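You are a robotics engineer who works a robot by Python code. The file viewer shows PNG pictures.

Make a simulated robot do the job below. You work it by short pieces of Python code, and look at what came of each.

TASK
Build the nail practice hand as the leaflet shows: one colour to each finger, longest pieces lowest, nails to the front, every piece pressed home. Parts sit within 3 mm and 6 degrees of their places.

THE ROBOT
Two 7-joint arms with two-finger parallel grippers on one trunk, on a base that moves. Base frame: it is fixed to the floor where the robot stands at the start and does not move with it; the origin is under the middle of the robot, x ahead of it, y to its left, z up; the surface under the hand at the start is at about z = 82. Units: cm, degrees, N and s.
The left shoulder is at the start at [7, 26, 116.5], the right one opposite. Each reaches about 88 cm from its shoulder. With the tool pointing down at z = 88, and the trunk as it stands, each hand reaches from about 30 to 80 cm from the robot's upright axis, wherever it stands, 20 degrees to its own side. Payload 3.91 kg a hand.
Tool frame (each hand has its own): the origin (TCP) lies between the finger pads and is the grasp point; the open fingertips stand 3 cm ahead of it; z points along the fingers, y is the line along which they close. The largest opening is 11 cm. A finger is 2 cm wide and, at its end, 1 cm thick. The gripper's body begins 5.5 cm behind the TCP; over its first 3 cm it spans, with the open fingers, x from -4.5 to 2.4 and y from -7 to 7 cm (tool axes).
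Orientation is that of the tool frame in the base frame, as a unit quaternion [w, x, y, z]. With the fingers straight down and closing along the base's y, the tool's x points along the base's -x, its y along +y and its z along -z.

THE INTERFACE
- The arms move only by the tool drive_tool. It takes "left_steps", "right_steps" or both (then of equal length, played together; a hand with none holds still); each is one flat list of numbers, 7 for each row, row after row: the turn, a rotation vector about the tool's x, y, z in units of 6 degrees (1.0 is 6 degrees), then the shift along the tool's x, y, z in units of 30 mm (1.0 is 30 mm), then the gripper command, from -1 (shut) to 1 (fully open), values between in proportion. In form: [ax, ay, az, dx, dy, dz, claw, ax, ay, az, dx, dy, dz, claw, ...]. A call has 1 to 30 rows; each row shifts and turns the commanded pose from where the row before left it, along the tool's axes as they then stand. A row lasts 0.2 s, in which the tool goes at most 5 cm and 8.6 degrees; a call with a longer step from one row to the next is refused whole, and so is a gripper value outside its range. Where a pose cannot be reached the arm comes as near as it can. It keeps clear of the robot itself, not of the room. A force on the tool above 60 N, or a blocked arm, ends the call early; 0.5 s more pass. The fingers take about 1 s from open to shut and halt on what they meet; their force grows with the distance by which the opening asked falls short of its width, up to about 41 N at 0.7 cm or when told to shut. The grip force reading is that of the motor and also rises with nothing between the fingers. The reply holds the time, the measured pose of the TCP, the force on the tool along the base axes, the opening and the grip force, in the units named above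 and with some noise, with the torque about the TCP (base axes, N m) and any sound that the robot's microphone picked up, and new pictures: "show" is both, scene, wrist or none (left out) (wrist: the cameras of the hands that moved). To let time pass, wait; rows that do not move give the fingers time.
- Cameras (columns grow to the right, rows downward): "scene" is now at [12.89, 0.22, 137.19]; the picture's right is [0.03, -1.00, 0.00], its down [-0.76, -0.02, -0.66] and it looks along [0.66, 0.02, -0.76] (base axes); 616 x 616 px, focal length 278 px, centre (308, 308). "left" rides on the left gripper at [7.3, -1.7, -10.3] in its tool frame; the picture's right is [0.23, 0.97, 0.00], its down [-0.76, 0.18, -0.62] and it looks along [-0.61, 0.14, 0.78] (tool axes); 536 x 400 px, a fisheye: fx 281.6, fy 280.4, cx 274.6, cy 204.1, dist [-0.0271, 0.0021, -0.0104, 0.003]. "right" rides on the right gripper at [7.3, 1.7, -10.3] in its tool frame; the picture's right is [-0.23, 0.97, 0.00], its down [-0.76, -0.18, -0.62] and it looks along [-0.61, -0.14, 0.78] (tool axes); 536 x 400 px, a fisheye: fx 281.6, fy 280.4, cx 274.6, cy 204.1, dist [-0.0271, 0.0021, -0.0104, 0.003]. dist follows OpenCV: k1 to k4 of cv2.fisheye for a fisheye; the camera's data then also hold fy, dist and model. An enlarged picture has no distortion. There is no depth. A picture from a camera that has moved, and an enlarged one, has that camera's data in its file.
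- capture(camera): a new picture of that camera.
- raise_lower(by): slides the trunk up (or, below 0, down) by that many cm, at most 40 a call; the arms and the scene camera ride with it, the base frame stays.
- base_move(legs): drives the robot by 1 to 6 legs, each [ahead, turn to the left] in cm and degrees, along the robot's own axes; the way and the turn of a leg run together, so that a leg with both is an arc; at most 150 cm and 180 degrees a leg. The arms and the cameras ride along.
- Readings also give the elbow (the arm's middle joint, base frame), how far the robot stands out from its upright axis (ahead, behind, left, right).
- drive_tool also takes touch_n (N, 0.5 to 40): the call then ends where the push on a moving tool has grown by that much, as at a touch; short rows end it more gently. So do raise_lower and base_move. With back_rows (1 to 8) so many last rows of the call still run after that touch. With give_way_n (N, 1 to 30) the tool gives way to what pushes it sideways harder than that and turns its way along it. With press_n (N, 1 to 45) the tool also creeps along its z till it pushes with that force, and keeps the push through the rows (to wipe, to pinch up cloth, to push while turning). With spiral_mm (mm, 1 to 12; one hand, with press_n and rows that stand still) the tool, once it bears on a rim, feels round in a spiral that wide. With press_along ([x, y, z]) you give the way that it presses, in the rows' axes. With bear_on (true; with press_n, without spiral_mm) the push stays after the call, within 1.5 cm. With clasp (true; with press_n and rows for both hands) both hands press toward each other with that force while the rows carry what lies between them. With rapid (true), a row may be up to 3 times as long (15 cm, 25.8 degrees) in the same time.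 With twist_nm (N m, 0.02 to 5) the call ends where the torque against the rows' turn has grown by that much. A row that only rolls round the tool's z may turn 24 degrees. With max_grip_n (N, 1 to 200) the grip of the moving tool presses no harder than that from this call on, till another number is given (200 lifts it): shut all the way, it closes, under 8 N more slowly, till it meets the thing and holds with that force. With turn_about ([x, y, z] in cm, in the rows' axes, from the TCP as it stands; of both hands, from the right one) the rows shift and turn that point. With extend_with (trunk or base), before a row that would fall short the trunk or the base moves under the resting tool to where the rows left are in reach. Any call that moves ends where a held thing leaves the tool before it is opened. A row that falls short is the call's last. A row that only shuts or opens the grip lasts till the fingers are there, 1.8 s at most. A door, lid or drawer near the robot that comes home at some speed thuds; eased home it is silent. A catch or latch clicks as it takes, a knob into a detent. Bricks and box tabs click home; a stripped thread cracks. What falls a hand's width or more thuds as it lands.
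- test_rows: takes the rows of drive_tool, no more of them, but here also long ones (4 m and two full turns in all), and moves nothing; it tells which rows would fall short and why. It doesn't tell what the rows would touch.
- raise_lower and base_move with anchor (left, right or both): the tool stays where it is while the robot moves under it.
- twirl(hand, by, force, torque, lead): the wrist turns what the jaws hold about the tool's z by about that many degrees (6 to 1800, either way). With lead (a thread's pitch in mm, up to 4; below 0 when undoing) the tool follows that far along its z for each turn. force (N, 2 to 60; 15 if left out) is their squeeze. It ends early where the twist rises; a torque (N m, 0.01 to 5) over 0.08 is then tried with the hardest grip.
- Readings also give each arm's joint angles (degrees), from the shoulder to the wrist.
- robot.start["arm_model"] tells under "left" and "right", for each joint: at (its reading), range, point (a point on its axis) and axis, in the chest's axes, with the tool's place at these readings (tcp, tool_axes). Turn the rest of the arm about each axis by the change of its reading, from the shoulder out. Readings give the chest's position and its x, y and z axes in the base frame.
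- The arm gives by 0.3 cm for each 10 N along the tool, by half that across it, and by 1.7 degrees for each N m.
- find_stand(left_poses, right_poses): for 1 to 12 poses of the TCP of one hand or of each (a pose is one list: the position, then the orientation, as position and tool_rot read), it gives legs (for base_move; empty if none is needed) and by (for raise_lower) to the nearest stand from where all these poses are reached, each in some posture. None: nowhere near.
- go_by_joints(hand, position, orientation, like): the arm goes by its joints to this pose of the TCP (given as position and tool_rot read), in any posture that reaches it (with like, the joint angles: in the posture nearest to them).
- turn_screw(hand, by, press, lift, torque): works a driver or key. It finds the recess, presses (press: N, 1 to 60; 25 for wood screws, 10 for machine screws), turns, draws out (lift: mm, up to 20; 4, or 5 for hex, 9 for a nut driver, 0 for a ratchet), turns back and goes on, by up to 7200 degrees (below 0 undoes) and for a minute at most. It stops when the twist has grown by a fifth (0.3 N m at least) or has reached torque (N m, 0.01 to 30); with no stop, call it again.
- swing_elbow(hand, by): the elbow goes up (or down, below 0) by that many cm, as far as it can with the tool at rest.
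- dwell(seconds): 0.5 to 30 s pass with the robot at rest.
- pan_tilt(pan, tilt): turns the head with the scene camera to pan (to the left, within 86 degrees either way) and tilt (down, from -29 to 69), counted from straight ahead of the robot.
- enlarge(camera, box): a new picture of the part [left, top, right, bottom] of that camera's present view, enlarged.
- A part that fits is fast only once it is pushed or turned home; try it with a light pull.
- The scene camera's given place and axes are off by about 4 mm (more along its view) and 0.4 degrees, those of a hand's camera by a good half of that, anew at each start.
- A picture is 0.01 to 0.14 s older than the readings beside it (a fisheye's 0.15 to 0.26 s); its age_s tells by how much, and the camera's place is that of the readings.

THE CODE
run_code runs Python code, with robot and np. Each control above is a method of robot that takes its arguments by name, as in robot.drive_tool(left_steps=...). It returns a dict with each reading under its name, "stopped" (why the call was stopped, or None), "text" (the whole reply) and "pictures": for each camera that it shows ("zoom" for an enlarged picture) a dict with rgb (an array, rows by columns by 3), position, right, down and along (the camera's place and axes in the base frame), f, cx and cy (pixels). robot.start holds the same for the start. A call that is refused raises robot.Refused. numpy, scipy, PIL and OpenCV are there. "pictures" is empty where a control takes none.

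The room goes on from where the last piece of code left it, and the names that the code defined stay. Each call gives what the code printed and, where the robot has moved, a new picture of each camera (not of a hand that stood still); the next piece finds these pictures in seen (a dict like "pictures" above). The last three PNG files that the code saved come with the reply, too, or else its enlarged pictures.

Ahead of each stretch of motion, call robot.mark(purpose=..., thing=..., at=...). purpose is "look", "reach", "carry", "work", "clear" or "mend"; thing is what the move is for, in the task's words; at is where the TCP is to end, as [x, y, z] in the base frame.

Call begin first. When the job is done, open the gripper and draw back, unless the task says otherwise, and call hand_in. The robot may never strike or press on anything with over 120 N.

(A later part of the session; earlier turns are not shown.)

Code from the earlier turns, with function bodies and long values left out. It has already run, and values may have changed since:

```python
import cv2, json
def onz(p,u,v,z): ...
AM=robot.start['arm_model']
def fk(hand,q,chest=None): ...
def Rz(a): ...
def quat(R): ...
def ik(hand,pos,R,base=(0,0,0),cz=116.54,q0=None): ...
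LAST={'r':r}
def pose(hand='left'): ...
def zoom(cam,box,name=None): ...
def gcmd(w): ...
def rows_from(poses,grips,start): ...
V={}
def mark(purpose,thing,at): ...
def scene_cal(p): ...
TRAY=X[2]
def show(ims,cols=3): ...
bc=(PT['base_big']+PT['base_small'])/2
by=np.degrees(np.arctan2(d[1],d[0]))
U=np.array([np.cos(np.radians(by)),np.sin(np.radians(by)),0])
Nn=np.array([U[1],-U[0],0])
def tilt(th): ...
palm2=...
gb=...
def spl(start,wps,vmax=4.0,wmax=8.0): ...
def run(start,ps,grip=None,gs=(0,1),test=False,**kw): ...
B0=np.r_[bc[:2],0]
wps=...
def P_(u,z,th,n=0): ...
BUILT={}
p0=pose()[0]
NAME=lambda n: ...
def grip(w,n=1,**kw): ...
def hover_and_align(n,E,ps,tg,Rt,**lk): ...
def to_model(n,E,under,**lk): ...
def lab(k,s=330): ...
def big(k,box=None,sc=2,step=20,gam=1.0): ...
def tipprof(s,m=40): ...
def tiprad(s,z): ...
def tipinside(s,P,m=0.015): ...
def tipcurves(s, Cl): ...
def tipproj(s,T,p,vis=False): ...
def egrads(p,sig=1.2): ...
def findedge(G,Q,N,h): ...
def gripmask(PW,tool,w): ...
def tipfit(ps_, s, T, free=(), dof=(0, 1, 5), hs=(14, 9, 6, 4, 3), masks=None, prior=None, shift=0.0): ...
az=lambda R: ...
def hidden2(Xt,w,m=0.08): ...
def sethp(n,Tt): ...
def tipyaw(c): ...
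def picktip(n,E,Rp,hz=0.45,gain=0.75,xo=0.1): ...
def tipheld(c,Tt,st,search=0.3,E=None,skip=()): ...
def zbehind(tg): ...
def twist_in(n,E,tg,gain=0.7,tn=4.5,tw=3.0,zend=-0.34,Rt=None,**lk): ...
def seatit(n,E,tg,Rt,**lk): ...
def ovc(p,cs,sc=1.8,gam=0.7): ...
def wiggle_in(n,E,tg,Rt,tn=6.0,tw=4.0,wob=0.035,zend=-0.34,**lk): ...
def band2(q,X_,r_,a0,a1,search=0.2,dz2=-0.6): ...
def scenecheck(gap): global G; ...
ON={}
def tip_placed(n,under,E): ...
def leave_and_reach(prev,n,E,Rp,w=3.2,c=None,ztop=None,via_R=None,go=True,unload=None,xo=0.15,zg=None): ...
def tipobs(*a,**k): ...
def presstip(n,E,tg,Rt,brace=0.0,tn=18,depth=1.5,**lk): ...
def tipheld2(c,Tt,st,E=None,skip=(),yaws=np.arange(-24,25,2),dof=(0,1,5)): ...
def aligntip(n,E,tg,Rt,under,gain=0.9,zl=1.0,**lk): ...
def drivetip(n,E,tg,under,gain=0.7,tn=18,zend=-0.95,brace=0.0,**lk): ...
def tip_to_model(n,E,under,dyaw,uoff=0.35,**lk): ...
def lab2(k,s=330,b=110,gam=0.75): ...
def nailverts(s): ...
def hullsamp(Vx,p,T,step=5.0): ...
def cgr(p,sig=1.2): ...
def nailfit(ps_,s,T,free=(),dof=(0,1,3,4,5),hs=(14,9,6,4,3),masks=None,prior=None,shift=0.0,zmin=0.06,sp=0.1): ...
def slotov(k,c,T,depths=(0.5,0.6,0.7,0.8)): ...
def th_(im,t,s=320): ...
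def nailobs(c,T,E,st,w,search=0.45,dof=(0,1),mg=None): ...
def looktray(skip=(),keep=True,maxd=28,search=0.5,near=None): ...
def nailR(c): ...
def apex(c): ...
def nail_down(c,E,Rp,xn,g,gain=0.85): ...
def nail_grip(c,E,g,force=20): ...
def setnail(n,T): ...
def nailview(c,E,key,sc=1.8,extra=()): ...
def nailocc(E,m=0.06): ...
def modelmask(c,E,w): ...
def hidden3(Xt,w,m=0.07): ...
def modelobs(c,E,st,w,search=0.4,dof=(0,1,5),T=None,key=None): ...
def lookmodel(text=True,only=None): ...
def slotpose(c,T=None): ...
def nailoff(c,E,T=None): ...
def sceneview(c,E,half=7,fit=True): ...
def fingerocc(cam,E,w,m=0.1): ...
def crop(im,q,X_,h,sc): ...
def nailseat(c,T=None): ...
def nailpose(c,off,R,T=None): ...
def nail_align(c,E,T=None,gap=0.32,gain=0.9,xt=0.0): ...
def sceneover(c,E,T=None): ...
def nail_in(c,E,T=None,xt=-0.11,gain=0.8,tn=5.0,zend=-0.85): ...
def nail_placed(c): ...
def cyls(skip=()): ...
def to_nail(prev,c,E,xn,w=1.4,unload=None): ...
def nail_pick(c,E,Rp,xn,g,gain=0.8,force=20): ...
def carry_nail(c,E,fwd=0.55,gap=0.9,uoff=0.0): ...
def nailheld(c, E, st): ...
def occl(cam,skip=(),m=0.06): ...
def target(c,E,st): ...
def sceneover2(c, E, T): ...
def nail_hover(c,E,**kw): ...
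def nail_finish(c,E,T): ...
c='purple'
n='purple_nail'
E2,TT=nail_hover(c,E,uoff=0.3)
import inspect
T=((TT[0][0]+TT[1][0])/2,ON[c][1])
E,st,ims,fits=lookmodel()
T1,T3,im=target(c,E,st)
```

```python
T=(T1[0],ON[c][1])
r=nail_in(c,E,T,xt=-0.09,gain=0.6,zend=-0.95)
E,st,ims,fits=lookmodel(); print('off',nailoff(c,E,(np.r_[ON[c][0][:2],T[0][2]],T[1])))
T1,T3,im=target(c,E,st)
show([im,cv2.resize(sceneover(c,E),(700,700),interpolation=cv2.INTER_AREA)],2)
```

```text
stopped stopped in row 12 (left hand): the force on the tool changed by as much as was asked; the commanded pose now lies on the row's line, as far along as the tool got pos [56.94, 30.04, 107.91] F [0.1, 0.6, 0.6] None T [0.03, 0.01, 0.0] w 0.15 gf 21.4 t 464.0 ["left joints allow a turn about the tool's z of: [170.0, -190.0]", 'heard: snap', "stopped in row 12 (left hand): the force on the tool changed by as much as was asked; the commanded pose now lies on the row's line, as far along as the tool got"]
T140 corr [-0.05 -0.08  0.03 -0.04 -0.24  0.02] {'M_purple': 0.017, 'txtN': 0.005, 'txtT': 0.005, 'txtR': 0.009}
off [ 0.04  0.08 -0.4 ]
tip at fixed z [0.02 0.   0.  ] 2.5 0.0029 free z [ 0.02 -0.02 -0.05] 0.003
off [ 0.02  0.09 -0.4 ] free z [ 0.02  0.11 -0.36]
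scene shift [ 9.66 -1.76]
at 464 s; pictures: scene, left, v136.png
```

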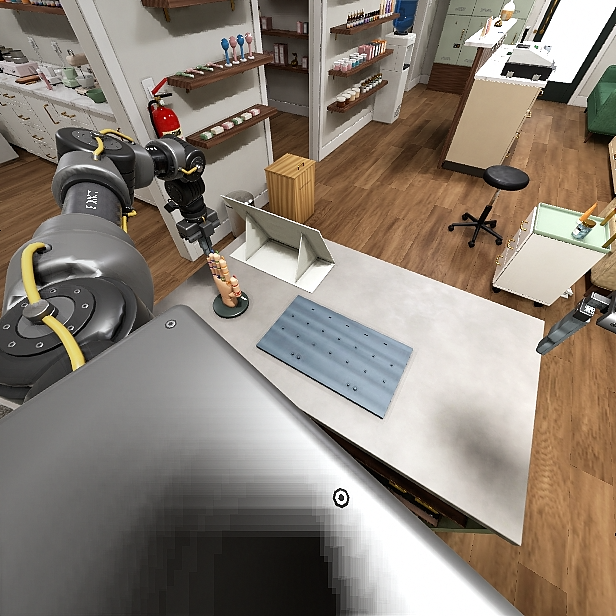

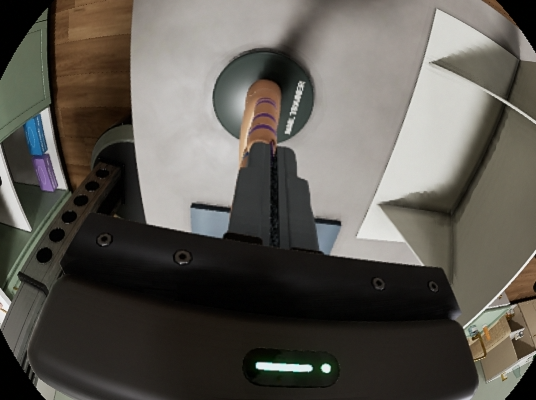

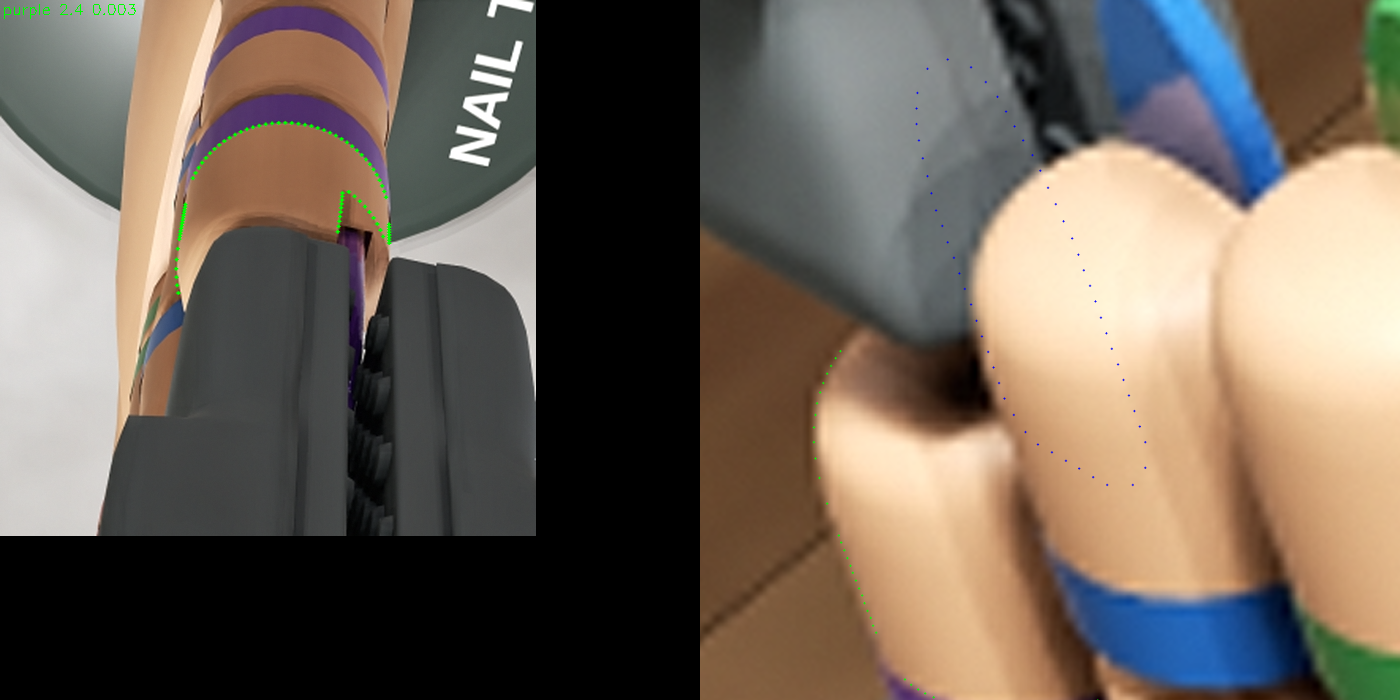

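```python
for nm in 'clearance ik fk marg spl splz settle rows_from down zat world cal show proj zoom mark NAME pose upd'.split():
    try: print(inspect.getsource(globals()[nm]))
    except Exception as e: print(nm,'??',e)
print(B0,U,Nn,bc,by)
print(BUILT)
print({k:v[0] for k,v in ON.items()})
print(gb.shape, gb.min(0), gb.max(0)); print(palm2)
print(LAST['r']['text'])
```

```text
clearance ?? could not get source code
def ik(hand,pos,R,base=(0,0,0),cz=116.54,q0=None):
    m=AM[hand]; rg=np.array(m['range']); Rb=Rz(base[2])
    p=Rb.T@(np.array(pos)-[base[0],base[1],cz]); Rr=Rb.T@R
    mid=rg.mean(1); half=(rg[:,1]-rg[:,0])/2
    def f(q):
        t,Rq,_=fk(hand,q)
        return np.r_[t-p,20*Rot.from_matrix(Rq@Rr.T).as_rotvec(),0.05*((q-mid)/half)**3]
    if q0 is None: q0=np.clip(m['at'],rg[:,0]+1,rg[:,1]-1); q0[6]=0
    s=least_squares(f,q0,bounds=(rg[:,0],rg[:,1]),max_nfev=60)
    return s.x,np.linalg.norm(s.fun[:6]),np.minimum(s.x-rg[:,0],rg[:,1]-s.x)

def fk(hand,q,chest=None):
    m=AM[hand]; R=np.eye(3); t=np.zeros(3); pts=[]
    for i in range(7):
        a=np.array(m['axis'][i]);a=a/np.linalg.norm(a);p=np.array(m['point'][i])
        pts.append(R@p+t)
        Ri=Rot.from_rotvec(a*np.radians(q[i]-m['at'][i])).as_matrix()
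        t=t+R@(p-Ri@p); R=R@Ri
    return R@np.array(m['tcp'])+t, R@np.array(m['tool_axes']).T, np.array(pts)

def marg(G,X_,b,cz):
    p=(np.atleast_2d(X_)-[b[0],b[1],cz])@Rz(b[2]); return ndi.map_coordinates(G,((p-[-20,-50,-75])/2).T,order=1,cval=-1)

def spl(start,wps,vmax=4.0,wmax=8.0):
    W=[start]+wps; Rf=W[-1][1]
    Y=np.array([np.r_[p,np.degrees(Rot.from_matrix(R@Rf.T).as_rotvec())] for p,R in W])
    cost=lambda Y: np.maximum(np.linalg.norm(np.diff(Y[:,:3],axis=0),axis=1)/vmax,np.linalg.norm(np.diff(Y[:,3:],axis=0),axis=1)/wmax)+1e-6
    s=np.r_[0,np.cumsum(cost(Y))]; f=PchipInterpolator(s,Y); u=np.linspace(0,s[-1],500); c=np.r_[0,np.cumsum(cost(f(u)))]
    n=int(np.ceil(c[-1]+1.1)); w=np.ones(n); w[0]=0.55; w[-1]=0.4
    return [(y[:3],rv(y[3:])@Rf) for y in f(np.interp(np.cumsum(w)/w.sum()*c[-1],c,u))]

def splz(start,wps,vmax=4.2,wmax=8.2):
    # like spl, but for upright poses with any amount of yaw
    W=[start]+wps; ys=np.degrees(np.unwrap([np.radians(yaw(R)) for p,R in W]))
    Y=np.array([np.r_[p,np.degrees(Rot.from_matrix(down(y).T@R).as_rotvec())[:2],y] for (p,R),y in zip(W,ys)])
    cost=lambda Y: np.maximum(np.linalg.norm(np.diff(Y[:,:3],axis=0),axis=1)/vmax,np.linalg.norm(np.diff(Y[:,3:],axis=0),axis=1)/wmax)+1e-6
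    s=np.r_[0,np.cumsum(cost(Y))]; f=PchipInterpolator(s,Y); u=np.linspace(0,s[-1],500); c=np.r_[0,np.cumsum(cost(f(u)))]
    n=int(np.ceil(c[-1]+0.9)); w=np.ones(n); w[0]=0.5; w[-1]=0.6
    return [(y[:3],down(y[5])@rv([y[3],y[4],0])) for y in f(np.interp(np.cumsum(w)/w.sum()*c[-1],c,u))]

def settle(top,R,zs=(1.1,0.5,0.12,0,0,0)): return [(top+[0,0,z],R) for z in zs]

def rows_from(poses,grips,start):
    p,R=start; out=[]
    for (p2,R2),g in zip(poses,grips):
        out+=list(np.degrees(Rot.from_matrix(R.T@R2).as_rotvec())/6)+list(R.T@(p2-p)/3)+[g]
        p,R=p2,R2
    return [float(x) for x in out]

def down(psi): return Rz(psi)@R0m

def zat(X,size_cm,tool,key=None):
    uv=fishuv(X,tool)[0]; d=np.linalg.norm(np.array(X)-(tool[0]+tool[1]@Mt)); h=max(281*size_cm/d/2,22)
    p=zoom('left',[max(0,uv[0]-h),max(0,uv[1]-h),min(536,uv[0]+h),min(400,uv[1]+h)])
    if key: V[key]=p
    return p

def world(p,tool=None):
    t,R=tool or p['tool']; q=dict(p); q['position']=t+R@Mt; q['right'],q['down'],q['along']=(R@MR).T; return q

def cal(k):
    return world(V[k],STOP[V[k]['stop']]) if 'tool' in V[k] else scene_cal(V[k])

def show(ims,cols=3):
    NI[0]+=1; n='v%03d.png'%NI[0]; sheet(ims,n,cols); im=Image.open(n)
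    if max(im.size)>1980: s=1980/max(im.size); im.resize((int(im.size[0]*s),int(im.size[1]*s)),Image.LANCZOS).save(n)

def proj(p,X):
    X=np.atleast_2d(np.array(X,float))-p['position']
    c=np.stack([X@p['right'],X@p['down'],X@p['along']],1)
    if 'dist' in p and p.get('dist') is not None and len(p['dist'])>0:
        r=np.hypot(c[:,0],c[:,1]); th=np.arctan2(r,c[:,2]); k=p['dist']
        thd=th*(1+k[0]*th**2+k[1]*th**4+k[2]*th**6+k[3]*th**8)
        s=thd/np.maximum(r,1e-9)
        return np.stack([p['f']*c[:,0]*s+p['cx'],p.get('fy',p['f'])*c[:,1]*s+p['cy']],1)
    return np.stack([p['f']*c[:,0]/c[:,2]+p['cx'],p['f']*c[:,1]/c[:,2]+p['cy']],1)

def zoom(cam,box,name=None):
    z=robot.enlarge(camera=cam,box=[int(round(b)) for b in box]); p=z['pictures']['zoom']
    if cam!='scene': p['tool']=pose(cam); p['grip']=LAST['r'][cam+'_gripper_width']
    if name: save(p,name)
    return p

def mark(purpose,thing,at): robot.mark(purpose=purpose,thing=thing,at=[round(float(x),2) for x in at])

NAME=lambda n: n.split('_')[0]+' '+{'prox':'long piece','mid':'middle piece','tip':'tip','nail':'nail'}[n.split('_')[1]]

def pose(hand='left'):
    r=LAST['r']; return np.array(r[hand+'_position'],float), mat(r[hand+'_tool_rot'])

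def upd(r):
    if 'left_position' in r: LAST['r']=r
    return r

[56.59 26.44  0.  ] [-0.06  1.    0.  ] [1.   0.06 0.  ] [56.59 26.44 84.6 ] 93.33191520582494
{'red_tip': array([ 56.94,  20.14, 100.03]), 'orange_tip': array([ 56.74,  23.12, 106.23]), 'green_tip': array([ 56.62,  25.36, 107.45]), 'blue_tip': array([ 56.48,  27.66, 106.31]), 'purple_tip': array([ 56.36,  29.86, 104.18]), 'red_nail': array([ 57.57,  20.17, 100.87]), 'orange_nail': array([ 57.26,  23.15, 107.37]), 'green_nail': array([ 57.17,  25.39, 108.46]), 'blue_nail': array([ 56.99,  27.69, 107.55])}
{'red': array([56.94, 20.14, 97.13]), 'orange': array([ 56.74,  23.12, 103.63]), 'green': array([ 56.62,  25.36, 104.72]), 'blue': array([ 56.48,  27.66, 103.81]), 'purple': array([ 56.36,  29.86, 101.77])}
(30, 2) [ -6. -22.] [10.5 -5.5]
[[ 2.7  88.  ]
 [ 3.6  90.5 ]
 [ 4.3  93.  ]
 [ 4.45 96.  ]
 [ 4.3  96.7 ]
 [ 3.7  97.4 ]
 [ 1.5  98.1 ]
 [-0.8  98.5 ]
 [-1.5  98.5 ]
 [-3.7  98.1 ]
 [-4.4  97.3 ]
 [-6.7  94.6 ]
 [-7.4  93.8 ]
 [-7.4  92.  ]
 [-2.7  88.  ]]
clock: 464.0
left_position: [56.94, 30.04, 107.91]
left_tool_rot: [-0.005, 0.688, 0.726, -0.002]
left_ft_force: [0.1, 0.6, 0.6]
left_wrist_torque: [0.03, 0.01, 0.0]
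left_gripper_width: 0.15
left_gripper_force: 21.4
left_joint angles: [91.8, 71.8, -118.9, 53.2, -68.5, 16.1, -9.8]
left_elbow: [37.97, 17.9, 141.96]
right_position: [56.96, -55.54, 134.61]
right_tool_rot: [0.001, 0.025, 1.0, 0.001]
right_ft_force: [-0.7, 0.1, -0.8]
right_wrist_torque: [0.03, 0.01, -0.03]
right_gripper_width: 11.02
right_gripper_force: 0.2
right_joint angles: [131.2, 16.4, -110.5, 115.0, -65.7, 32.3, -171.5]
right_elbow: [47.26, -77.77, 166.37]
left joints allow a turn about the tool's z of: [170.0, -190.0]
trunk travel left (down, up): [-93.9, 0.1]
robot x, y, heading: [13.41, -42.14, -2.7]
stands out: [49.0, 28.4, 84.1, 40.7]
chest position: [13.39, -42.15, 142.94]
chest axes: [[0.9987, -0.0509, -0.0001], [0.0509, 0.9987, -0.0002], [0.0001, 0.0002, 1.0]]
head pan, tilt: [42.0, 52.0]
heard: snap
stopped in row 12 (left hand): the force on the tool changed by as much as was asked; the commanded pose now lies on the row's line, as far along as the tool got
at 464 s; pictures: none, as the robot has not moved
```

```python
a=zoom('scene',[195,245,265,325]); b=zoom('scene',[208,275,256,323])
show([a['rgb'],b['rgb']],2)
print(gb)
print(list(V.keys())[:120])
ps=[P_(5.8,98,54),P_(3.2,92.5,58),P_(2.9,87.15,54)]
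r=robot.find_stand(left_poses=[list(map(float,p))+list(map(float,quat(R))) for p,R in ps]); print(r['text'])
```

```text
[[ -4.5   -5.5 ]
 [ -4.01  -5.5 ]
 [ -3.51  -5.5 ]
 [ -3.02  -5.5 ]
 [ -2.53  -5.5 ]
 [ -2.04  -5.5 ]
 [ -1.54  -5.5 ]
 [ -1.05  -5.5 ]
 [ -0.56  -5.5 ]
 [ -0.06  -5.5 ]
 [  0.43  -5.5 ]
 [  0.92  -5.5 ]
 [  1.41  -5.5 ]
 [  1.91  -5.5 ]
 [  2.4   -5.5 ]
 [ -4.6   -6.  ]
 [ -4.6   -7.  ]
 [ -4.6   -8.  ]
 [ -4.6   -9.  ]
 [ -4.6  -10.  ]
 [ -4.6  -11.  ]
 [ -4.6  -12.  ]
 [ -4.6  -13.  ]
 [ -4.6  -14.  ]
 [  5.3  -11.7 ]
 [  9.    -8.9 ]
 [ 10.5  -10.9 ]
 [  4.4   -8.5 ]
 [ -5.5  -18.  ]
 [ -6.   -22.  ]]
['s1', 's2', 'l1', 'l2', 'r1', 'l3', 'l4', 'l5', 'm1', 'm2', 'm3', 'm4', 'm5', 'm6', 'f1', 'f2', 's3', 'T01_blue_prox', 'T01_green_mid', 'T01_orange_mid', 'T01_orange_prox', 'T01_purple_prox', 'T01_wrist_big', 'T01_wrist_small', 'T01_w', 'T01_s', 'T01_f1', 'T01_f2', 'B_f1', 'B_f2', 'T02_blue_prox', 'T02_orange_mid', 'T02_purple_prox', 'T02_wrist_big', 'T02_wrist_small', 'T03_blue_prox', 'T03_orange_mid', 'T03_orange_prox', 'T03_purple_prox', 'T03_h_wrist_big', 'T03_h_wrist_small', 'T04_base_big', 'T04_base_small', 'T04_base', 'T04_text', 'T04_h_wrist_big', 'T04_h_wrist_small', 'T05_text', 'T06_text', 'T07_text', 'T07_h_wrist_big', 'T07_h_wrist_small', 'T08_blue_mid', 'T08_k_blue', 'T08_k_green', 'T08_k_orange', 'T08_k_purple', 'T08_k_red', 'T08_orange_mid', 'T08_orange_prox', 'T08_red_prox', 'T09_k_blue', 'T09_k_purple', 'T09_orange_mid', 'T09_orange_prox', 'T09_h_k_purple', 'T09_h_k_blue', 'T10_text', 'T10_h_k_purple', 'T10_h_k_blue', 'T10_base', 'T11_text', 'T12_text', 'T13_text', 'T14_text', 'T14_h_k_purple', 'T14_h_k_blue', 'T15_text', 'T16_text', 'T17_text', 'T18_text', 'T19_text', 'T20_text', 'side', 'T21_blue_mid', 'T21_green_mid', 'T21_orange_mid',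 'T21_purple_prox', 'T21_red_prox', 'T22_blue_prox', 'T22_purple_prox', 'T22_red_prox', 'T23_blue_prox', 'T23_purple_prox', 'T23_red_prox', 'T24_blue_prox', 'T24_purple_prox', 'T24_h_red_prox', 'hp', 'T24_pin1', 'T24_pin2', 'T24_pin3', 'T24_pin4', 'chk', 'T25_K_orange', 'T25_K_green', 'T25_K_blue', 'T25_text', 'T25_h_red_prox', 'hp2', 'T26_K_orange', 'T26_K_green', 'T26_K_blue', 'T26_text', 'T27_K_orange', 'T27_K_green', 'T27_K_blue', 'T27_text', 'T27_h_red_prox', 'T28_blue_mid']
legs: [[0.0, -90.0], [-22.5, 0.0], [0.0, 90.0]]
by: -30.0
at 464 s; pictures: scene, v137.png
```

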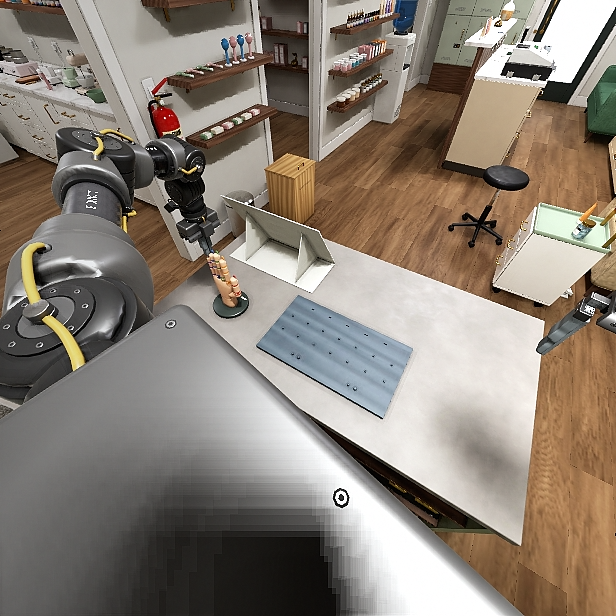

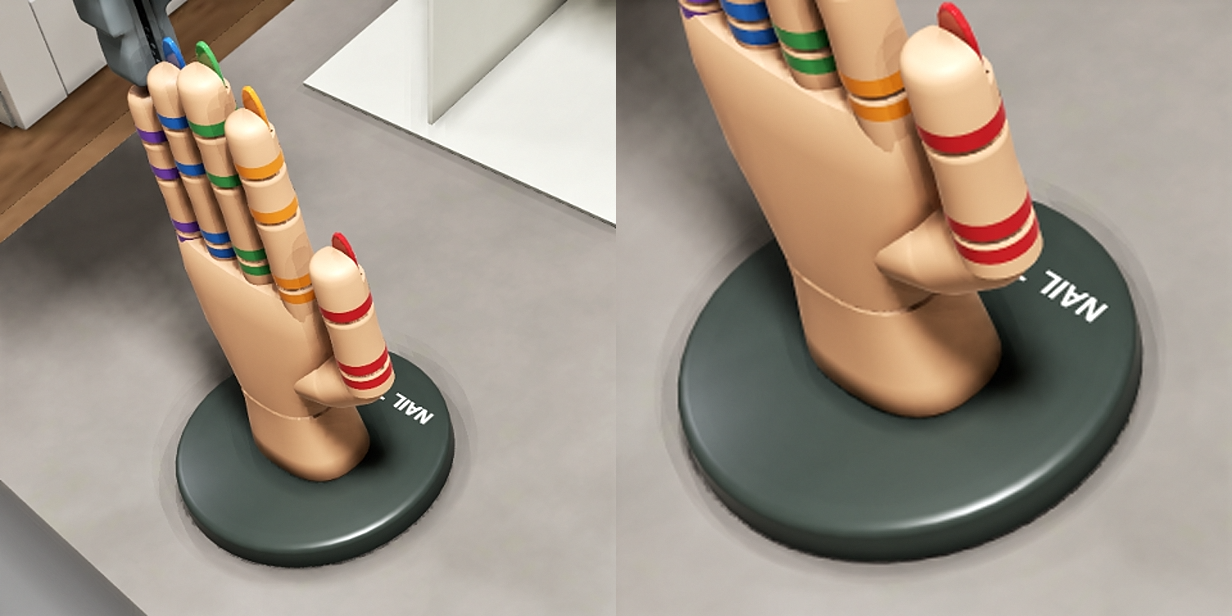

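```python
b=LAST['r']['robot x, y, heading']; q0=np.array(LAST['r']['left_joint angles'])
for cz in (143,135,128,120,113):
    q=q0.copy(); print('cz',cz)
    for u,z,th in [(3.5,113,0),(-3,114,-20),(-10,108,-50),(-11,98,-70),(-8.5,93.5,-75),(-10,89,-75),(-2.7,86.8,-75)]:
        p,R=P_(u,z,th); q,e,m=ik('left',p,R,b,cz,q); el=fk('left',q)[2]; W=(el@Rz(b[2]).T)+[b[0],b[1],cz]
        print((u,z,th),np.round(q),round(e,2),'elbow',W[3].round(1),'wrist',W[5].round(1))
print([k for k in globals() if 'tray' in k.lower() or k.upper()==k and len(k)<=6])
```

```text
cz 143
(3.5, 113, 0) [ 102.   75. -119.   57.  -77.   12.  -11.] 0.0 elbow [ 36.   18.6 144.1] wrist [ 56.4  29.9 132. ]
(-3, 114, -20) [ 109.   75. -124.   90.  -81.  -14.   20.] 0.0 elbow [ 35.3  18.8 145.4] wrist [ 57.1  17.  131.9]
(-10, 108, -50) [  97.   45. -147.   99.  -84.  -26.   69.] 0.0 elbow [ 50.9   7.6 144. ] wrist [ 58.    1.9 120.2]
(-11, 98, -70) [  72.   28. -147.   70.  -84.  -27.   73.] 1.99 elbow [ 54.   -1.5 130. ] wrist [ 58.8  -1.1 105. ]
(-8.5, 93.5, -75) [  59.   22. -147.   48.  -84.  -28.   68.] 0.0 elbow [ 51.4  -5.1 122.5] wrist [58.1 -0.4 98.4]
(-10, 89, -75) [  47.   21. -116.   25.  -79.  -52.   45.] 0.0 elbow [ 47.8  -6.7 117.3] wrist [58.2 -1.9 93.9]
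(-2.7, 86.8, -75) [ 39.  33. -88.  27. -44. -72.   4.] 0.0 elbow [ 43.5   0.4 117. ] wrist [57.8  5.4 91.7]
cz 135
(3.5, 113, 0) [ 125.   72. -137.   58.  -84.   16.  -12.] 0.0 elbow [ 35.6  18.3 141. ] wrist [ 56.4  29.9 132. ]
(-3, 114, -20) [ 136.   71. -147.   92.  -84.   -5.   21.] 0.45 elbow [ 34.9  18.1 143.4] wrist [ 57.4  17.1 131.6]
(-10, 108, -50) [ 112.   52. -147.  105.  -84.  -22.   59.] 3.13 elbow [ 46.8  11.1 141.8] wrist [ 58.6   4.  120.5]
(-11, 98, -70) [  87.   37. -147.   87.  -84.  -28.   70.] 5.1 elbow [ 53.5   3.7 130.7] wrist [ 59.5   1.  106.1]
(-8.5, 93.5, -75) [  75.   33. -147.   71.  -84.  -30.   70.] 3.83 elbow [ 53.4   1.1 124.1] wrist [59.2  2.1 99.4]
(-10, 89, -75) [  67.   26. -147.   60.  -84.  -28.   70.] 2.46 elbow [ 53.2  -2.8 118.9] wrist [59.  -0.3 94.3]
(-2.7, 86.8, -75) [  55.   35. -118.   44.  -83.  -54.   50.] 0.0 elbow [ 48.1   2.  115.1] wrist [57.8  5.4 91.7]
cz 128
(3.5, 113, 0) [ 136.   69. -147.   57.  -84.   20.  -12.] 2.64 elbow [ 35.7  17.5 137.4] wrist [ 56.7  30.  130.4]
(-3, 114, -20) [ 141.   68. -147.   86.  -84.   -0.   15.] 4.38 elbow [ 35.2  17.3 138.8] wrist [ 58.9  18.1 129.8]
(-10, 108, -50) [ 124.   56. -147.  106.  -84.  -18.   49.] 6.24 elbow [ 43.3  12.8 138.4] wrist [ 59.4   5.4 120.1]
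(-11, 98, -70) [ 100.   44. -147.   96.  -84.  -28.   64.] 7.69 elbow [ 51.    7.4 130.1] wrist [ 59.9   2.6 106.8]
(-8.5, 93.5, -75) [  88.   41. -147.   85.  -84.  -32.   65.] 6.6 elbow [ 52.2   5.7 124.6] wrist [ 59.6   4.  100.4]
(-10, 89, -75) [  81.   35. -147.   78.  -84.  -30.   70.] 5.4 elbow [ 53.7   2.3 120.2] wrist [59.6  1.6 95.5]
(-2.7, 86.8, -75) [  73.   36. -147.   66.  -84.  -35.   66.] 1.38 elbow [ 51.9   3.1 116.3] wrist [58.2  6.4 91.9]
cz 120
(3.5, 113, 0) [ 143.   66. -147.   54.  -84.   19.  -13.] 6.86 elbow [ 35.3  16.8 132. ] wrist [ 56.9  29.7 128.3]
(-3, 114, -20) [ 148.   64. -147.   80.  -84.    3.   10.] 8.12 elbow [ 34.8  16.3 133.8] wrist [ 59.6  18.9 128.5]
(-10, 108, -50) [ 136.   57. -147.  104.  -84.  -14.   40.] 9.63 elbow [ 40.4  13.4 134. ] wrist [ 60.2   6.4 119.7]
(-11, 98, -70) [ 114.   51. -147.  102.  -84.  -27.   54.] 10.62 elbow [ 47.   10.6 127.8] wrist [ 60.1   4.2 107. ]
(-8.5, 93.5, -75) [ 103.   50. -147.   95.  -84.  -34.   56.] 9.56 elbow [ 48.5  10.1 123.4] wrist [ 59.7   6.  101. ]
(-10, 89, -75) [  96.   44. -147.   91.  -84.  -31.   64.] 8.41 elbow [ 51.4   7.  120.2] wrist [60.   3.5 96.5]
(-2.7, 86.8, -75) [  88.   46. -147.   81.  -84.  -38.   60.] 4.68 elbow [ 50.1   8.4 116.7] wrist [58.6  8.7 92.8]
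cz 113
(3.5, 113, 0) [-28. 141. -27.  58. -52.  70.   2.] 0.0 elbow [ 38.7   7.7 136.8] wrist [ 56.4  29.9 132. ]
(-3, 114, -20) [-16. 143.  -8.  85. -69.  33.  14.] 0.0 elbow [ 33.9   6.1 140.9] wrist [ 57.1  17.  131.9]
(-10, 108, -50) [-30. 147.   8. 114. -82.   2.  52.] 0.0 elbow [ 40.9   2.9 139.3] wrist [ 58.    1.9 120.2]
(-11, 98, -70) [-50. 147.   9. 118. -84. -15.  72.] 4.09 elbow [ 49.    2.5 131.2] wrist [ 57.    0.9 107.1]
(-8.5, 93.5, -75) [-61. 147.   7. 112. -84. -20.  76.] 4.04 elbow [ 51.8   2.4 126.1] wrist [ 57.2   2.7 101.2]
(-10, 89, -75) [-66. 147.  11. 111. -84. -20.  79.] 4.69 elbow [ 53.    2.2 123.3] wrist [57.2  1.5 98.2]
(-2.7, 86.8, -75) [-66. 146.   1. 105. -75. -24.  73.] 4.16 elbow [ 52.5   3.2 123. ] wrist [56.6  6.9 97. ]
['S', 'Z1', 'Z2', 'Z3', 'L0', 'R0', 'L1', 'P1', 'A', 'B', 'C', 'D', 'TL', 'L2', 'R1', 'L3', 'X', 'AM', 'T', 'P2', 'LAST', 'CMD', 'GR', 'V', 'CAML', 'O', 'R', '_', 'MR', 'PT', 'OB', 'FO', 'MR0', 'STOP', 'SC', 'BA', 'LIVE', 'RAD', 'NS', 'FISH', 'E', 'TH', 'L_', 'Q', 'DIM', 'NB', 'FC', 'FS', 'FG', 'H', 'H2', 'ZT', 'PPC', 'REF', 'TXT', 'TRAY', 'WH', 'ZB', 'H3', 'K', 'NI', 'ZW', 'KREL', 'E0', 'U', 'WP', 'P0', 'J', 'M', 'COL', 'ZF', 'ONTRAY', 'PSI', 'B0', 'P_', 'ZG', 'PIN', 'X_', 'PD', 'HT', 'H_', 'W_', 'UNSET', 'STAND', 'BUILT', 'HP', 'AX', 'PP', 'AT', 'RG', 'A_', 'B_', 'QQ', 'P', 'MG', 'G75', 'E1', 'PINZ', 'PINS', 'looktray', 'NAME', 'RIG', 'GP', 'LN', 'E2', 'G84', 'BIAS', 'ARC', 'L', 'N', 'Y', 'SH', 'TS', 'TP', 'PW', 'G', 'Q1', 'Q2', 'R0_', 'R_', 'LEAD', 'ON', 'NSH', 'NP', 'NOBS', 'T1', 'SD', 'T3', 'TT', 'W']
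at 464 s; pictures: none, as the robot has not moved
```

```python
rg=np.array(AM['left']['range']); rng=np.random.default_rng(0)
def sols(p,R,cz,n=25):
    out=[]
    for i in range(n):
        qs=rng.uniform(rg[:,0]+3,rg[:,1]-3); qs[1]=rng.uniform(0,85)
        q,e,m=ik('left',p,R,b,cz,qs)
        if e<0.05 and not any(np.abs(q-o).max()<8 for o in out): out.append(q)
    return out
def PB(d,z,th,top=True):
    return (B0-Nn*d+[0,0,z],(Rz(-90)@tilt(-th)) if top else Rz(90)@tilt(th))
for nm,P in [('C wrist',P_(-2.7,86.8,-75)),('C pre',P_(-7,88,-75)),('C knuckle',P_(-8.3,93.5,-70)),('B top',PB(2.3,86.8,68)),('B below',PB(2.3,87.2,54,False))]:
    for cz in (143,138,130,120):
        print(nm,cz,[list(np.round(q).astype(int)) for q in sols(*P,cz,10)].__repr__().replace('np.int64','').replace('(','').replace(')',''))
print(TRAY)
```

```text
C wrist 143 [[41, 29, -95, 21, -48, -65, 10], [41, 3, 113, 41, -10, 37, 130], [38, 34, -84, 31, -40, -75, -1], [36, 14, 147, 12, -51, 36, 86], [24, 33, -65, 34, 34, -78, -73], [25, 36, -68, 38, 26, -81, -65]]
C wrist 138 [[21, 20, -16, 34, 75, -39, -136], [42, -4, 97, 60, 8, 27, 143], [47, -3, 113, 60, -9, 27, 129], [22, 14, 8, 37, 72, -18, -149]]
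C wrist 130 [[30, 57, -76, 77, 30, -104, -70], [30, -6, 58, 75, 44, 6, 161], [57, -8, 117, 79, -11, 15, 123], [42, -10, 85, 78, 20, 14, 144], [36, -9, 71, 77, 33, 11, 153], [22, 55, -47, 77, -31, -104, -28]]
C wrist 120 [[32, -6, 51, 92, 52, -5, 147], [23, 66, -52, 96, 3, -113, -61], [68, -11, 115, 96, -8, 5, 117], [17, 64, -40, 96, -10, -113, -54], [30, 67, -65, 96, 16, -113, -68]]
C pre 143 [[25, 18, -38, 20, 69, -54, -114], [30, 40, -69, 51, -22, -93, -22], [42, 29, -92, 29, -64, -72, 23], [36, 36, -74, 42, -49, -87, 4], [32, 9, 23, 15, 70, 4, -142], [41, -6, 103, 53, 1, 35, 141]]
C pre 138 [[28, 44, -56, 62, -47, -102, -7], [39, -11, 86, 67, 20, 25, 151], [26, 47, -61, 67, -20, -102, -28], [21, 6, 18, 50, 73, -9, -162], [50, -9, 115, 68, -11, 26, 129], [29, 46, -78, 66, 29, -102, -65]]
C pre 130 [[60, -14, 118, 85, -12, 15, 123], [31, -12, 58, 82, 45, 8, 157], [25, 56, -60, 86, -3, -111, -48], [24, -6, 42, 79, 59, 0, 166]]
C pre 120 [[31, -11, 47, 98, 56, -3, 144], [77, -14, 127, 101, -20, 5, 112], [47, -20, 77, 100, 28, 4, 133]]
C knuckle 143 [[33, -11, 68, 70, 39, 13, 162], [39, -14, 83, 72, 25, 17, 151], [23, 48, -58, 74, -8, -102, -41], [23, 47, -52, 72, -27, -102, -27], [61, 28, -138, 54, -84, -35, 65], [57, -9, 126, 73, -17, 19, 121], [53, -12, 116, 74, -7, 20, 128]]
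C knuckle 138 [[20, 52, -48, 84, -15, -108, -41], [33, -14, 64, 81, 42, 7, 155], [28, 54, -72, 83, 24, -109, -65], [42, -17, 81, 83, 27, 11, 146], [22, 53, -55, 84, -3, -108, -49]]
C knuckle 130 [[30, -12, 48, 94, 57, -5, 149], [64, -19, 109, 98, 2, 6, 123]]
C knuckle 120 [[52, -21, 70, 109, 38, -3, 123], [38, -12, 46, 107, 62, -8, 130]]
B top 143 [[-9, 40, 15, 41, -22, 33, -155], [2, 40, 39, 19, -52, 26, 169], [16, 31, 130, 18, -53, -56, 104], [0, 49, -53, 30, 44, 28, -89], [-9, 48, -22, 42, 19, 33, -116]]
B top 138 [[-6, 62, -56, 53, 46, 14, -90], [-14, 59, -36, 57, 34, 19, -100], [170, 119, 132, 55, 41, 16, -94], [-3, 62, -64, 52, 49, 12, -86], [-19, 55, -19, 59, 22, 23, -112], [-21, 51, -7, 60, 11, 24, -121]]
B top 130 [[49, 24, 117, 75, 41, -103, 28], [4, 78, -82, 72, 55, -1, -84], [-2, 78, -73, 73, 53, 1, -85], [162, 104, 131, 74, 46, 5, -91]]
B top 120 [[-42, 49, 41, 94, -23, 5, -125], [56, 21, 112, 94, 13, -113, 60], [1, 93, -77, 90, 55, -4, -85], [53, 20, 107, 94, 25, -113, 54], [-20, 35, 59, 90, -56, -5, -143], [150, 86, 130, 90, 58, -6, -83]]
B below 143 [[-11, 39, 28, 51, -37, 8, 20], [-6, 35, 44, 46, -49, -1, 5], [-8, 60, -41, 55, 18, 15, 77], [15, 25, 100, 40, -59, -49, -43], [-15, 55, -16, 56, 1, 17, 60]]
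B below 138 [[34, 71, -123, 63, 49, -5, 109], [-19, 42, 28, 66, -35, 4, 32], [169, 109, 133, 68, 24, 8, 85], [-6, 72, -56, 67, 28, 6, 88], [51, 38, 135, 55, 69, -68, 167], [41, 20, 126, 67, -27, -87, -93], [16, 73, -92, 65, 40, 1, 100]]
B below 130 [[5, 86, -74, 82, 34, -1, 95], [-23, 42, 42, 81, -46, -6, 39], [-29, 47, 35, 82, -36, -2, 46], [-2, 29, 69, 74, -73, -28, 17]]
B below 120 [[50, 17, 101, 98, 4, -110, -100], [9, 101, -76, 96, 31, -3, 98], [-30, 48, 52, 94, -54, -10, 54], [82, 104, -126, 98, 8, 0, 86], [142, 73, 132, 95, 49, -8, 107], [127, 68, 136, 93, 59, -12, 112]]
83.34317630631232
at 464 s; pictures: none, as the robot has not moved
```

```python
nail_placed('purple')
# profile of the finished hand in (u,z)
prof=np.array([[2.7,88],[3.6,90.5],[4.3,93],[4.45,96],[4.4,104],[4.0,105.6],[2.2,106.3],[1.8,107.7],[-0.5,108.6],[-1.7,108.6],[-3.9,107.5],[-4.4,106],[-5.2,100.2],[-5.8,101],[-6.9,101],[-7.5,99.5],[-7.5,92],[-2.7,88],[-3.3,83.6],[-6.8,83.6],[-6.8,82],[6.8,82],[6.8,83.6],[3.3,83.6]],np.float32)
def clear2(p,R):
    Wd=p+gb[:,:1]*R[:,0]+gb[:,1:]*R[:,2]; uz=np.c_[(Wd-B0)@U,Wd[:,2]]
    return round(min(-cv2.pointPolygonTest(prof,(float(a),float(b_)),True) for a,b_ in uz),2),round(uz[:,1].min(),2)
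sc=scene_cal(robot.capture(camera='scene')['pictures']['scene'])
for uv in [(257,346),(298,295),(412,348),(383,417)]:
    X_=onz(sc,np.array(uv,float),TRAY); X_=np.ravel(X_); print('tray corner',X_.round(1),'u,n',((X_-B0)@U).round(1),((X_-B0)@Nn).round(1))
for uv in [(232,257),(311,293)]:
    X_=np.ravel(onz(sc,np.array(uv,float),82.1)); print('leaflet foot',X_.round(1),((X_-B0)@U).round(1),((X_-B0)@Nn).round(1))
p0,R0c=E
wps=[(p0+[0,0,1.8],R0c),P_(2.6,112.6,-4,0.4),P_(-2,113,-20),P_(-7,108.5,-45),P_(-8,100,-66),P_(-6.3,93,-74),P_(-5.2,90.8,-75)]
ps=spl(E,wps,vmax=3.6,wmax=7.5)
for p,R in ps: print(np.round([(p-B0)@U,(p-B0)@Nn,p[2]],1),round(np.degrees(np.arcsin(R[:,2]@U)),0),clear2(p,R))
for P in [P_(-3.5,90.2,-75),P_(-3.1,86.9,-75)]: print(clear2(*P))
run(E,ps+[P_(-3.5,90.2,-75),P_(-3.1,86.9,-75)],test=True)
```

```text
Traceback (most recent call last):
  File "code221", line 9, in <module>
    X_=onz(sc,np.array(uv,float),TRAY); X_=np.ravel(X_); print('tray corner',X_.round(1),'u,n',((X_-B0)@U).round(1),((X_-B0)@Nn).round(1))
TypeError: onz() missing 1 required positional argument: 'z'
at 464 s; pictures: none, as the robot has not moved
```

```python
for uv in [(257,346),(298,295),(412,348),(383,417)]:
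    X_=np.ravel(onz(sc,uv[0],uv[1],TRAY)); print('tray corner',X_.round(1),'u,n',((X_-B0)@U).round(1),((X_-B0)@Nn).round(1))
for uv in [(232,257),(311,293)]:
    X_=np.ravel(onz(sc,uv[0],uv[1],82.1)); print('leaflet foot',X_.round(1),((X_-B0)@U).round(1),((X_-B0)@Nn).round(1))
p0,R0c=E
wps=[(p0+[0,0,1.8],R0c),P_(2.6,112.6,-4,0.4),P_(-2,113,-20),P_(-7,108.5,-45),P_(-8,100,-66),P_(-6.3,93,-74),P_(-5.2,90.8,-75)]
ps=spl(E,wps,vmax=3.6,wmax=7.5)
for p,R in ps: print(np.round([(p-B0)@U,(p-B0)@Nn,p[2]],1),round(np.degrees(np.arcsin(R[:,2]@U)),0),clear2(p,R))
for P in [P_(-3.5,90.2,-75),P_(-3.1,86.9,-75)]: print(clear2(*P))
run(E,ps+[P_(-3.5,90.2,-75),P_(-3.1,86.9,-75)],test=True)
```

```text
tray corner [51.7  9.8 83.3] u,n -16.4 -5.8
tray corner [72.3  5.  83.3] u,n -22.4 14.4
tray corner [ 63.5 -30.4  83.3] u,n -57.2 3.6
tray corner [ 43.1 -25.5  83.3] u,n -51.1 -16.5
leaflet foot [83.3 33.7 82.1] 5.7 27.1
leaflet foot [75.3  1.6 82.1] -25.8 17.3
[  3.5   0.5 109.8] 0.0 (6.72, np.float64(115.32))
[  2.4   0.4 112.7] 5.0 (9.2, np.float64(117.76))
[  0.3   0.2 112.9] 12.0 (9.32, np.float64(117.37))
[ -1.8   0.  113. ] 19.0 (9.69, np.float64(116.72))
[ -3.6  -0.  112.6] 26.0 (9.89, np.float64(115.51))
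[ -5.2  -0.  111.3] 34.0 (9.42, np.float64(113.41))
[ -6.5  -0.  109.6] 41.0 (8.8, np.float64(110.81))
[ -7.2   0.  107.7] 48.0 (8.08, np.float64(108.03))
[ -7.6   0.  105.2] 55.0 (7.43, np.float64(104.65))
[ -7.9  -0.  102. ] 62.0 (6.91, np.float64(100.62))
[-7.9 -0.  98.6] 68.0 (5.52, np.float64(96.48))
[-7.1 -0.  95.2] 72.0 (4.07, np.float64(92.65))
[-5.9 -0.  92. ] 75.0 (3.03, np.float64(89.14))
[-5.2 -0.  90.8] 75.0 (2.39, np.float64(87.88))
(0.69, np.float64(87.28))
(1.23, np.float64(83.98))
16 left hand would fall short: row 10, 11 (row 10: joint 3, 5 at its end (1 is at the shoulder); short by 1.5 cm and 4.0 degrees; another posture of the arm reaches the last pose; with extend_with the robot looks for a place from which the rows are in reach)
at 464 s; pictures: scene
```

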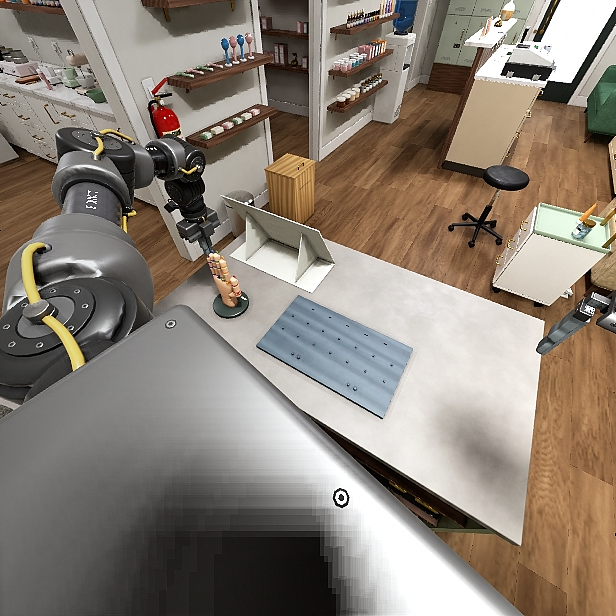

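```python
def trypath(wps,extra,verbose=False):
    ps=spl(E,wps,vmax=3.6,wmax=7.5); allp=ps+extra
    rows=rows_from(allp,[0.0]*len(allp),E); t=robot.test_rows(left_steps=rows)
    q=q0.copy(); qs=[]
    for p,R in allp:
        q,e,m=ik('left',p,R,b,143,q); qs.append(np.r_[q,e])
    print(len(ps),'min clear',min(clear2(*P)[0] for P in ps[1:]),t['text'][:200])
    if verbose:
        for (p,R),q in zip(allp,qs): print(np.round([(p-B0)@U,(p-B0)@Nn,p[2]],1),round(np.degrees(np.arcsin(R[:,2]@U)),0),clear2(p,R)[0],np.round(q,1))
    return ps
ex=[P_(-3.5,90.2,-75),P_(-3.1,86.9,-75)]
w1=[(p0+[0,0,1.8],R0c),P_(2.6,112.3,-6,0.3),P_(-1.0,111,-25),P_(-3.5,105,-45),P_(-5.2,97,-62),P_(-5.4,92.5,-72),P_(-5.0,90.7,-75)]
trypath(w1,ex,True)
w2=[(p0+[0,0,1.8],R0c),P_(2.6,112.3,-4,0.3),P_(-2.0,111,-18),P_(-5,104,-33),P_(-6.5,96,-50),P_(-6.0,92,-66),P_(-5.0,90.7,-75)]
trypath(w2,ex,True)
```

```text
12 min clear 1.86 every row is in reach
[  3.5   0.5 109.9] 0.0 6.78 [  92.9   72.8 -114.5   53.7  -73.    13.1  -11.5    0. ]
[  2.5   0.3 112.3] 7.0 8.69 [  99.1   76.5 -114.1   66.1  -76.4    1.4   -3.8    0. ]
[  1.    0.1 112. ] 14.0 8.14 [  98.5   77.4 -113.1   76.2  -77.2   -8.7    5.2    0. ]
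[ -0.4   0.  111.4] 22.0 7.61 [  98.5   76.  -115.9   83.7  -77.9  -16.9   14.5    0. ]
[ -1.6  -0.  110.3] 29.0 6.86 [  98.1   72.8 -120.6   88.5  -78.5  -23.8   23.7    0. ]
[ -2.5  -0.  108.2] 36.0 5.23 [  94.3   67.7 -124.6   90.   -78.3  -29.9   33.1    0. ]
[ -3.4  -0.  105.4] 44.0 3.65 [  88.9   60.9 -128.4   88.4  -78.6  -34.7   42.7    0. ]
[ -4.2  -0.  102.3] 51.0 3.01 [  82.3   52.8 -131.9   83.7  -79.7  -37.4   52.     0. ]
[-5.   0.  98.8] 58.0 2.73 [  74.    44.9 -132.7   74.9  -81.2  -39.    58.     0. ]
[-5.3 -0.  95.5] 66.0 1.86 [  63.6   38.3 -127.6   60.7  -83.4  -43.2   57.8    0. ]
[-5.4 -0.  92.1] 73.0 2.41 [  50.7   33.3 -109.1   40.2  -81.   -58.5   44.8    0. ]
[-5.   0.  90.7] 75.0 2.19 [ 42.9  35.5 -86.8  37.6 -69.8 -77.1  25.9   0. ]
[-3.5  0.  90.2] 75.0 0.69 [ 37.3  40.4 -75.8  44.  -52.8 -84.7   6.5   0. ]
[-3.1 -0.  86.9] 75.0 1.23 [ 35.3  36.6 -79.1  35.8 -34.  -79.7  -7.7   0. ]
13 min clear 2.18 every row is in reach
[  3.5   0.5 109.8] 0.0 6.67 [  92.6   72.7 -114.4   53.6  -72.8   13.2  -11.5    0. ]
[  2.3   0.3 112.3] 5.0 8.83 [  99.4   76.2 -114.7   64.8  -76.4    3.7   -4.8    0. ]
[ -0.1   0.1 111.8] 12.0 8.29 [  98.8   77.4 -113.5   77.2  -77.1   -6.7    6.2    0. ]
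[ -2.2  -0.  110.8] 19.0 7.78 [  98.4   75.8 -116.2   85.8  -77.5  -14.8   16.6    0. ]
[ -3.7  -0.  108.1] 25.0 5.94 [  93.3   72.2 -117.6   89.3  -76.1  -22.    25.2    0. ]
[ -4.8  -0.  104.9] 31.0 3.73 [  86.7   67.6 -117.9   89.1  -74.9  -28.    31.7    0. ]
[ -5.6  -0.  101.7] 38.0 2.98 [  80.5   61.6 -119.2   86.5  -74.7  -33.7   38.6    0. ]
[-6.3 -0.  98.4] 44.0 3.16 [  74.1   54.9 -120.1   81.1  -75.5  -38.    44.6    0. ]
[-6.5 -0.  95.6] 51.0 2.18 [  68.    48.2 -120.4   73.2  -77.3  -41.7   49.     0. ]
[-6.3 -0.  93.7] 58.0 2.26 [  61.6   42.7 -117.8   63.5  -79.7  -46.1   50.3    0. ]
[-6.   0.  92.1] 65.0 2.53 [  52.    39.3 -103.1   51.1  -81.6  -58.9   43.7    0. ]
[-5.4  0.  91. ] 72.0 2.39 [ 43.   37.5 -84.4  42.  -73.3 -77.   27.9   0. ]
[-5.   0.  90.7] 75.0 2.19 [ 37.8  39.1 -74.1  44.2 -61.1 -86.7  13.4   0. ]
[-3.5  0.  90.2] 75.0 0.69 [ 34.9  41.9 -72.1  47.4 -46.1 -87.5  -0.8   0. ]
[-3.1 -0.  86.9] 75.0 1.23 [ 35.3  36.6 -79.   35.8 -33.9 -79.8  -7.8   0. ]
at 464 s; pictures: scene
```

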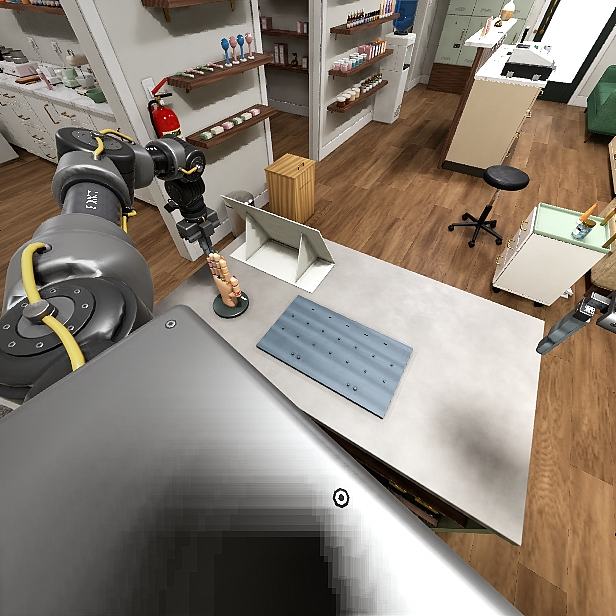

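```python
gb0=gb.copy()
seg=lambda a,b_,n=8: np.linspace(a,b_,n)
gb=np.vstack([gb0,seg([2.4,-5.5],[2.4,-8.5]),seg([2.4,-8.5],[9,-8.9]),seg([9,-8.9],[10.5,-10.9])])
w2=[(p0+[0,0,2.2],R0c),P_(2.6,112.4,-4,0.3),P_(-2.0,111.3,-18),P_(-5.6,104.3,-33),P_(-7.2,96.3,-50),P_(-6.8,92.3,-65),P_(-5.6,90.8,-75)]
ps=spl(E,w2,vmax=2.7,wmax=5.6); ps+=[ps[-1]]*2
print([clear2(*P)[0] for P in ps])
ok=run(E,ps+ex,test=True)
if ok and min(clear2(*P)[0] for P in ps)>2.3:
    mark('clear',NAME('purple_nail'),w2[0][0]); grip(2.0)
    mark('mend','palm and wrist pressed home again',ps[-1][0])
    r=run(E,ps,grip=gcmd(8.5),gs=(0,0.25))
    a=zoom('scene',[195,245,285,335]); show([a['rgb']],1)
```

```text
[6.22, 8.56, 8.77, 8.43, 8.17, 7.21, 5.72, 4.17, 3.63, 4.04, 3.35, 2.91, 2.91, 3.17, 3.28, 2.98, 2.79, 2.79, 2.79]
21 every row is in reach
grip None w 1.95 gf 0.1 F [0.5, 1.0, 0.1] []
n 19 t 468.8 err [0.08 0.11 0.  ] [0.16 0.16 0.46] F [0.4, 0.5, -0.5] w 8.45 q [50.9, 24.8, -130.7, 30.8, -77.5, -39.6, 50.1] cz 142.85 ["left joints allow a turn about the tool's z of: [230.0, -360.0]"]
at 469 s; pictures: scene, left, v138.png
```

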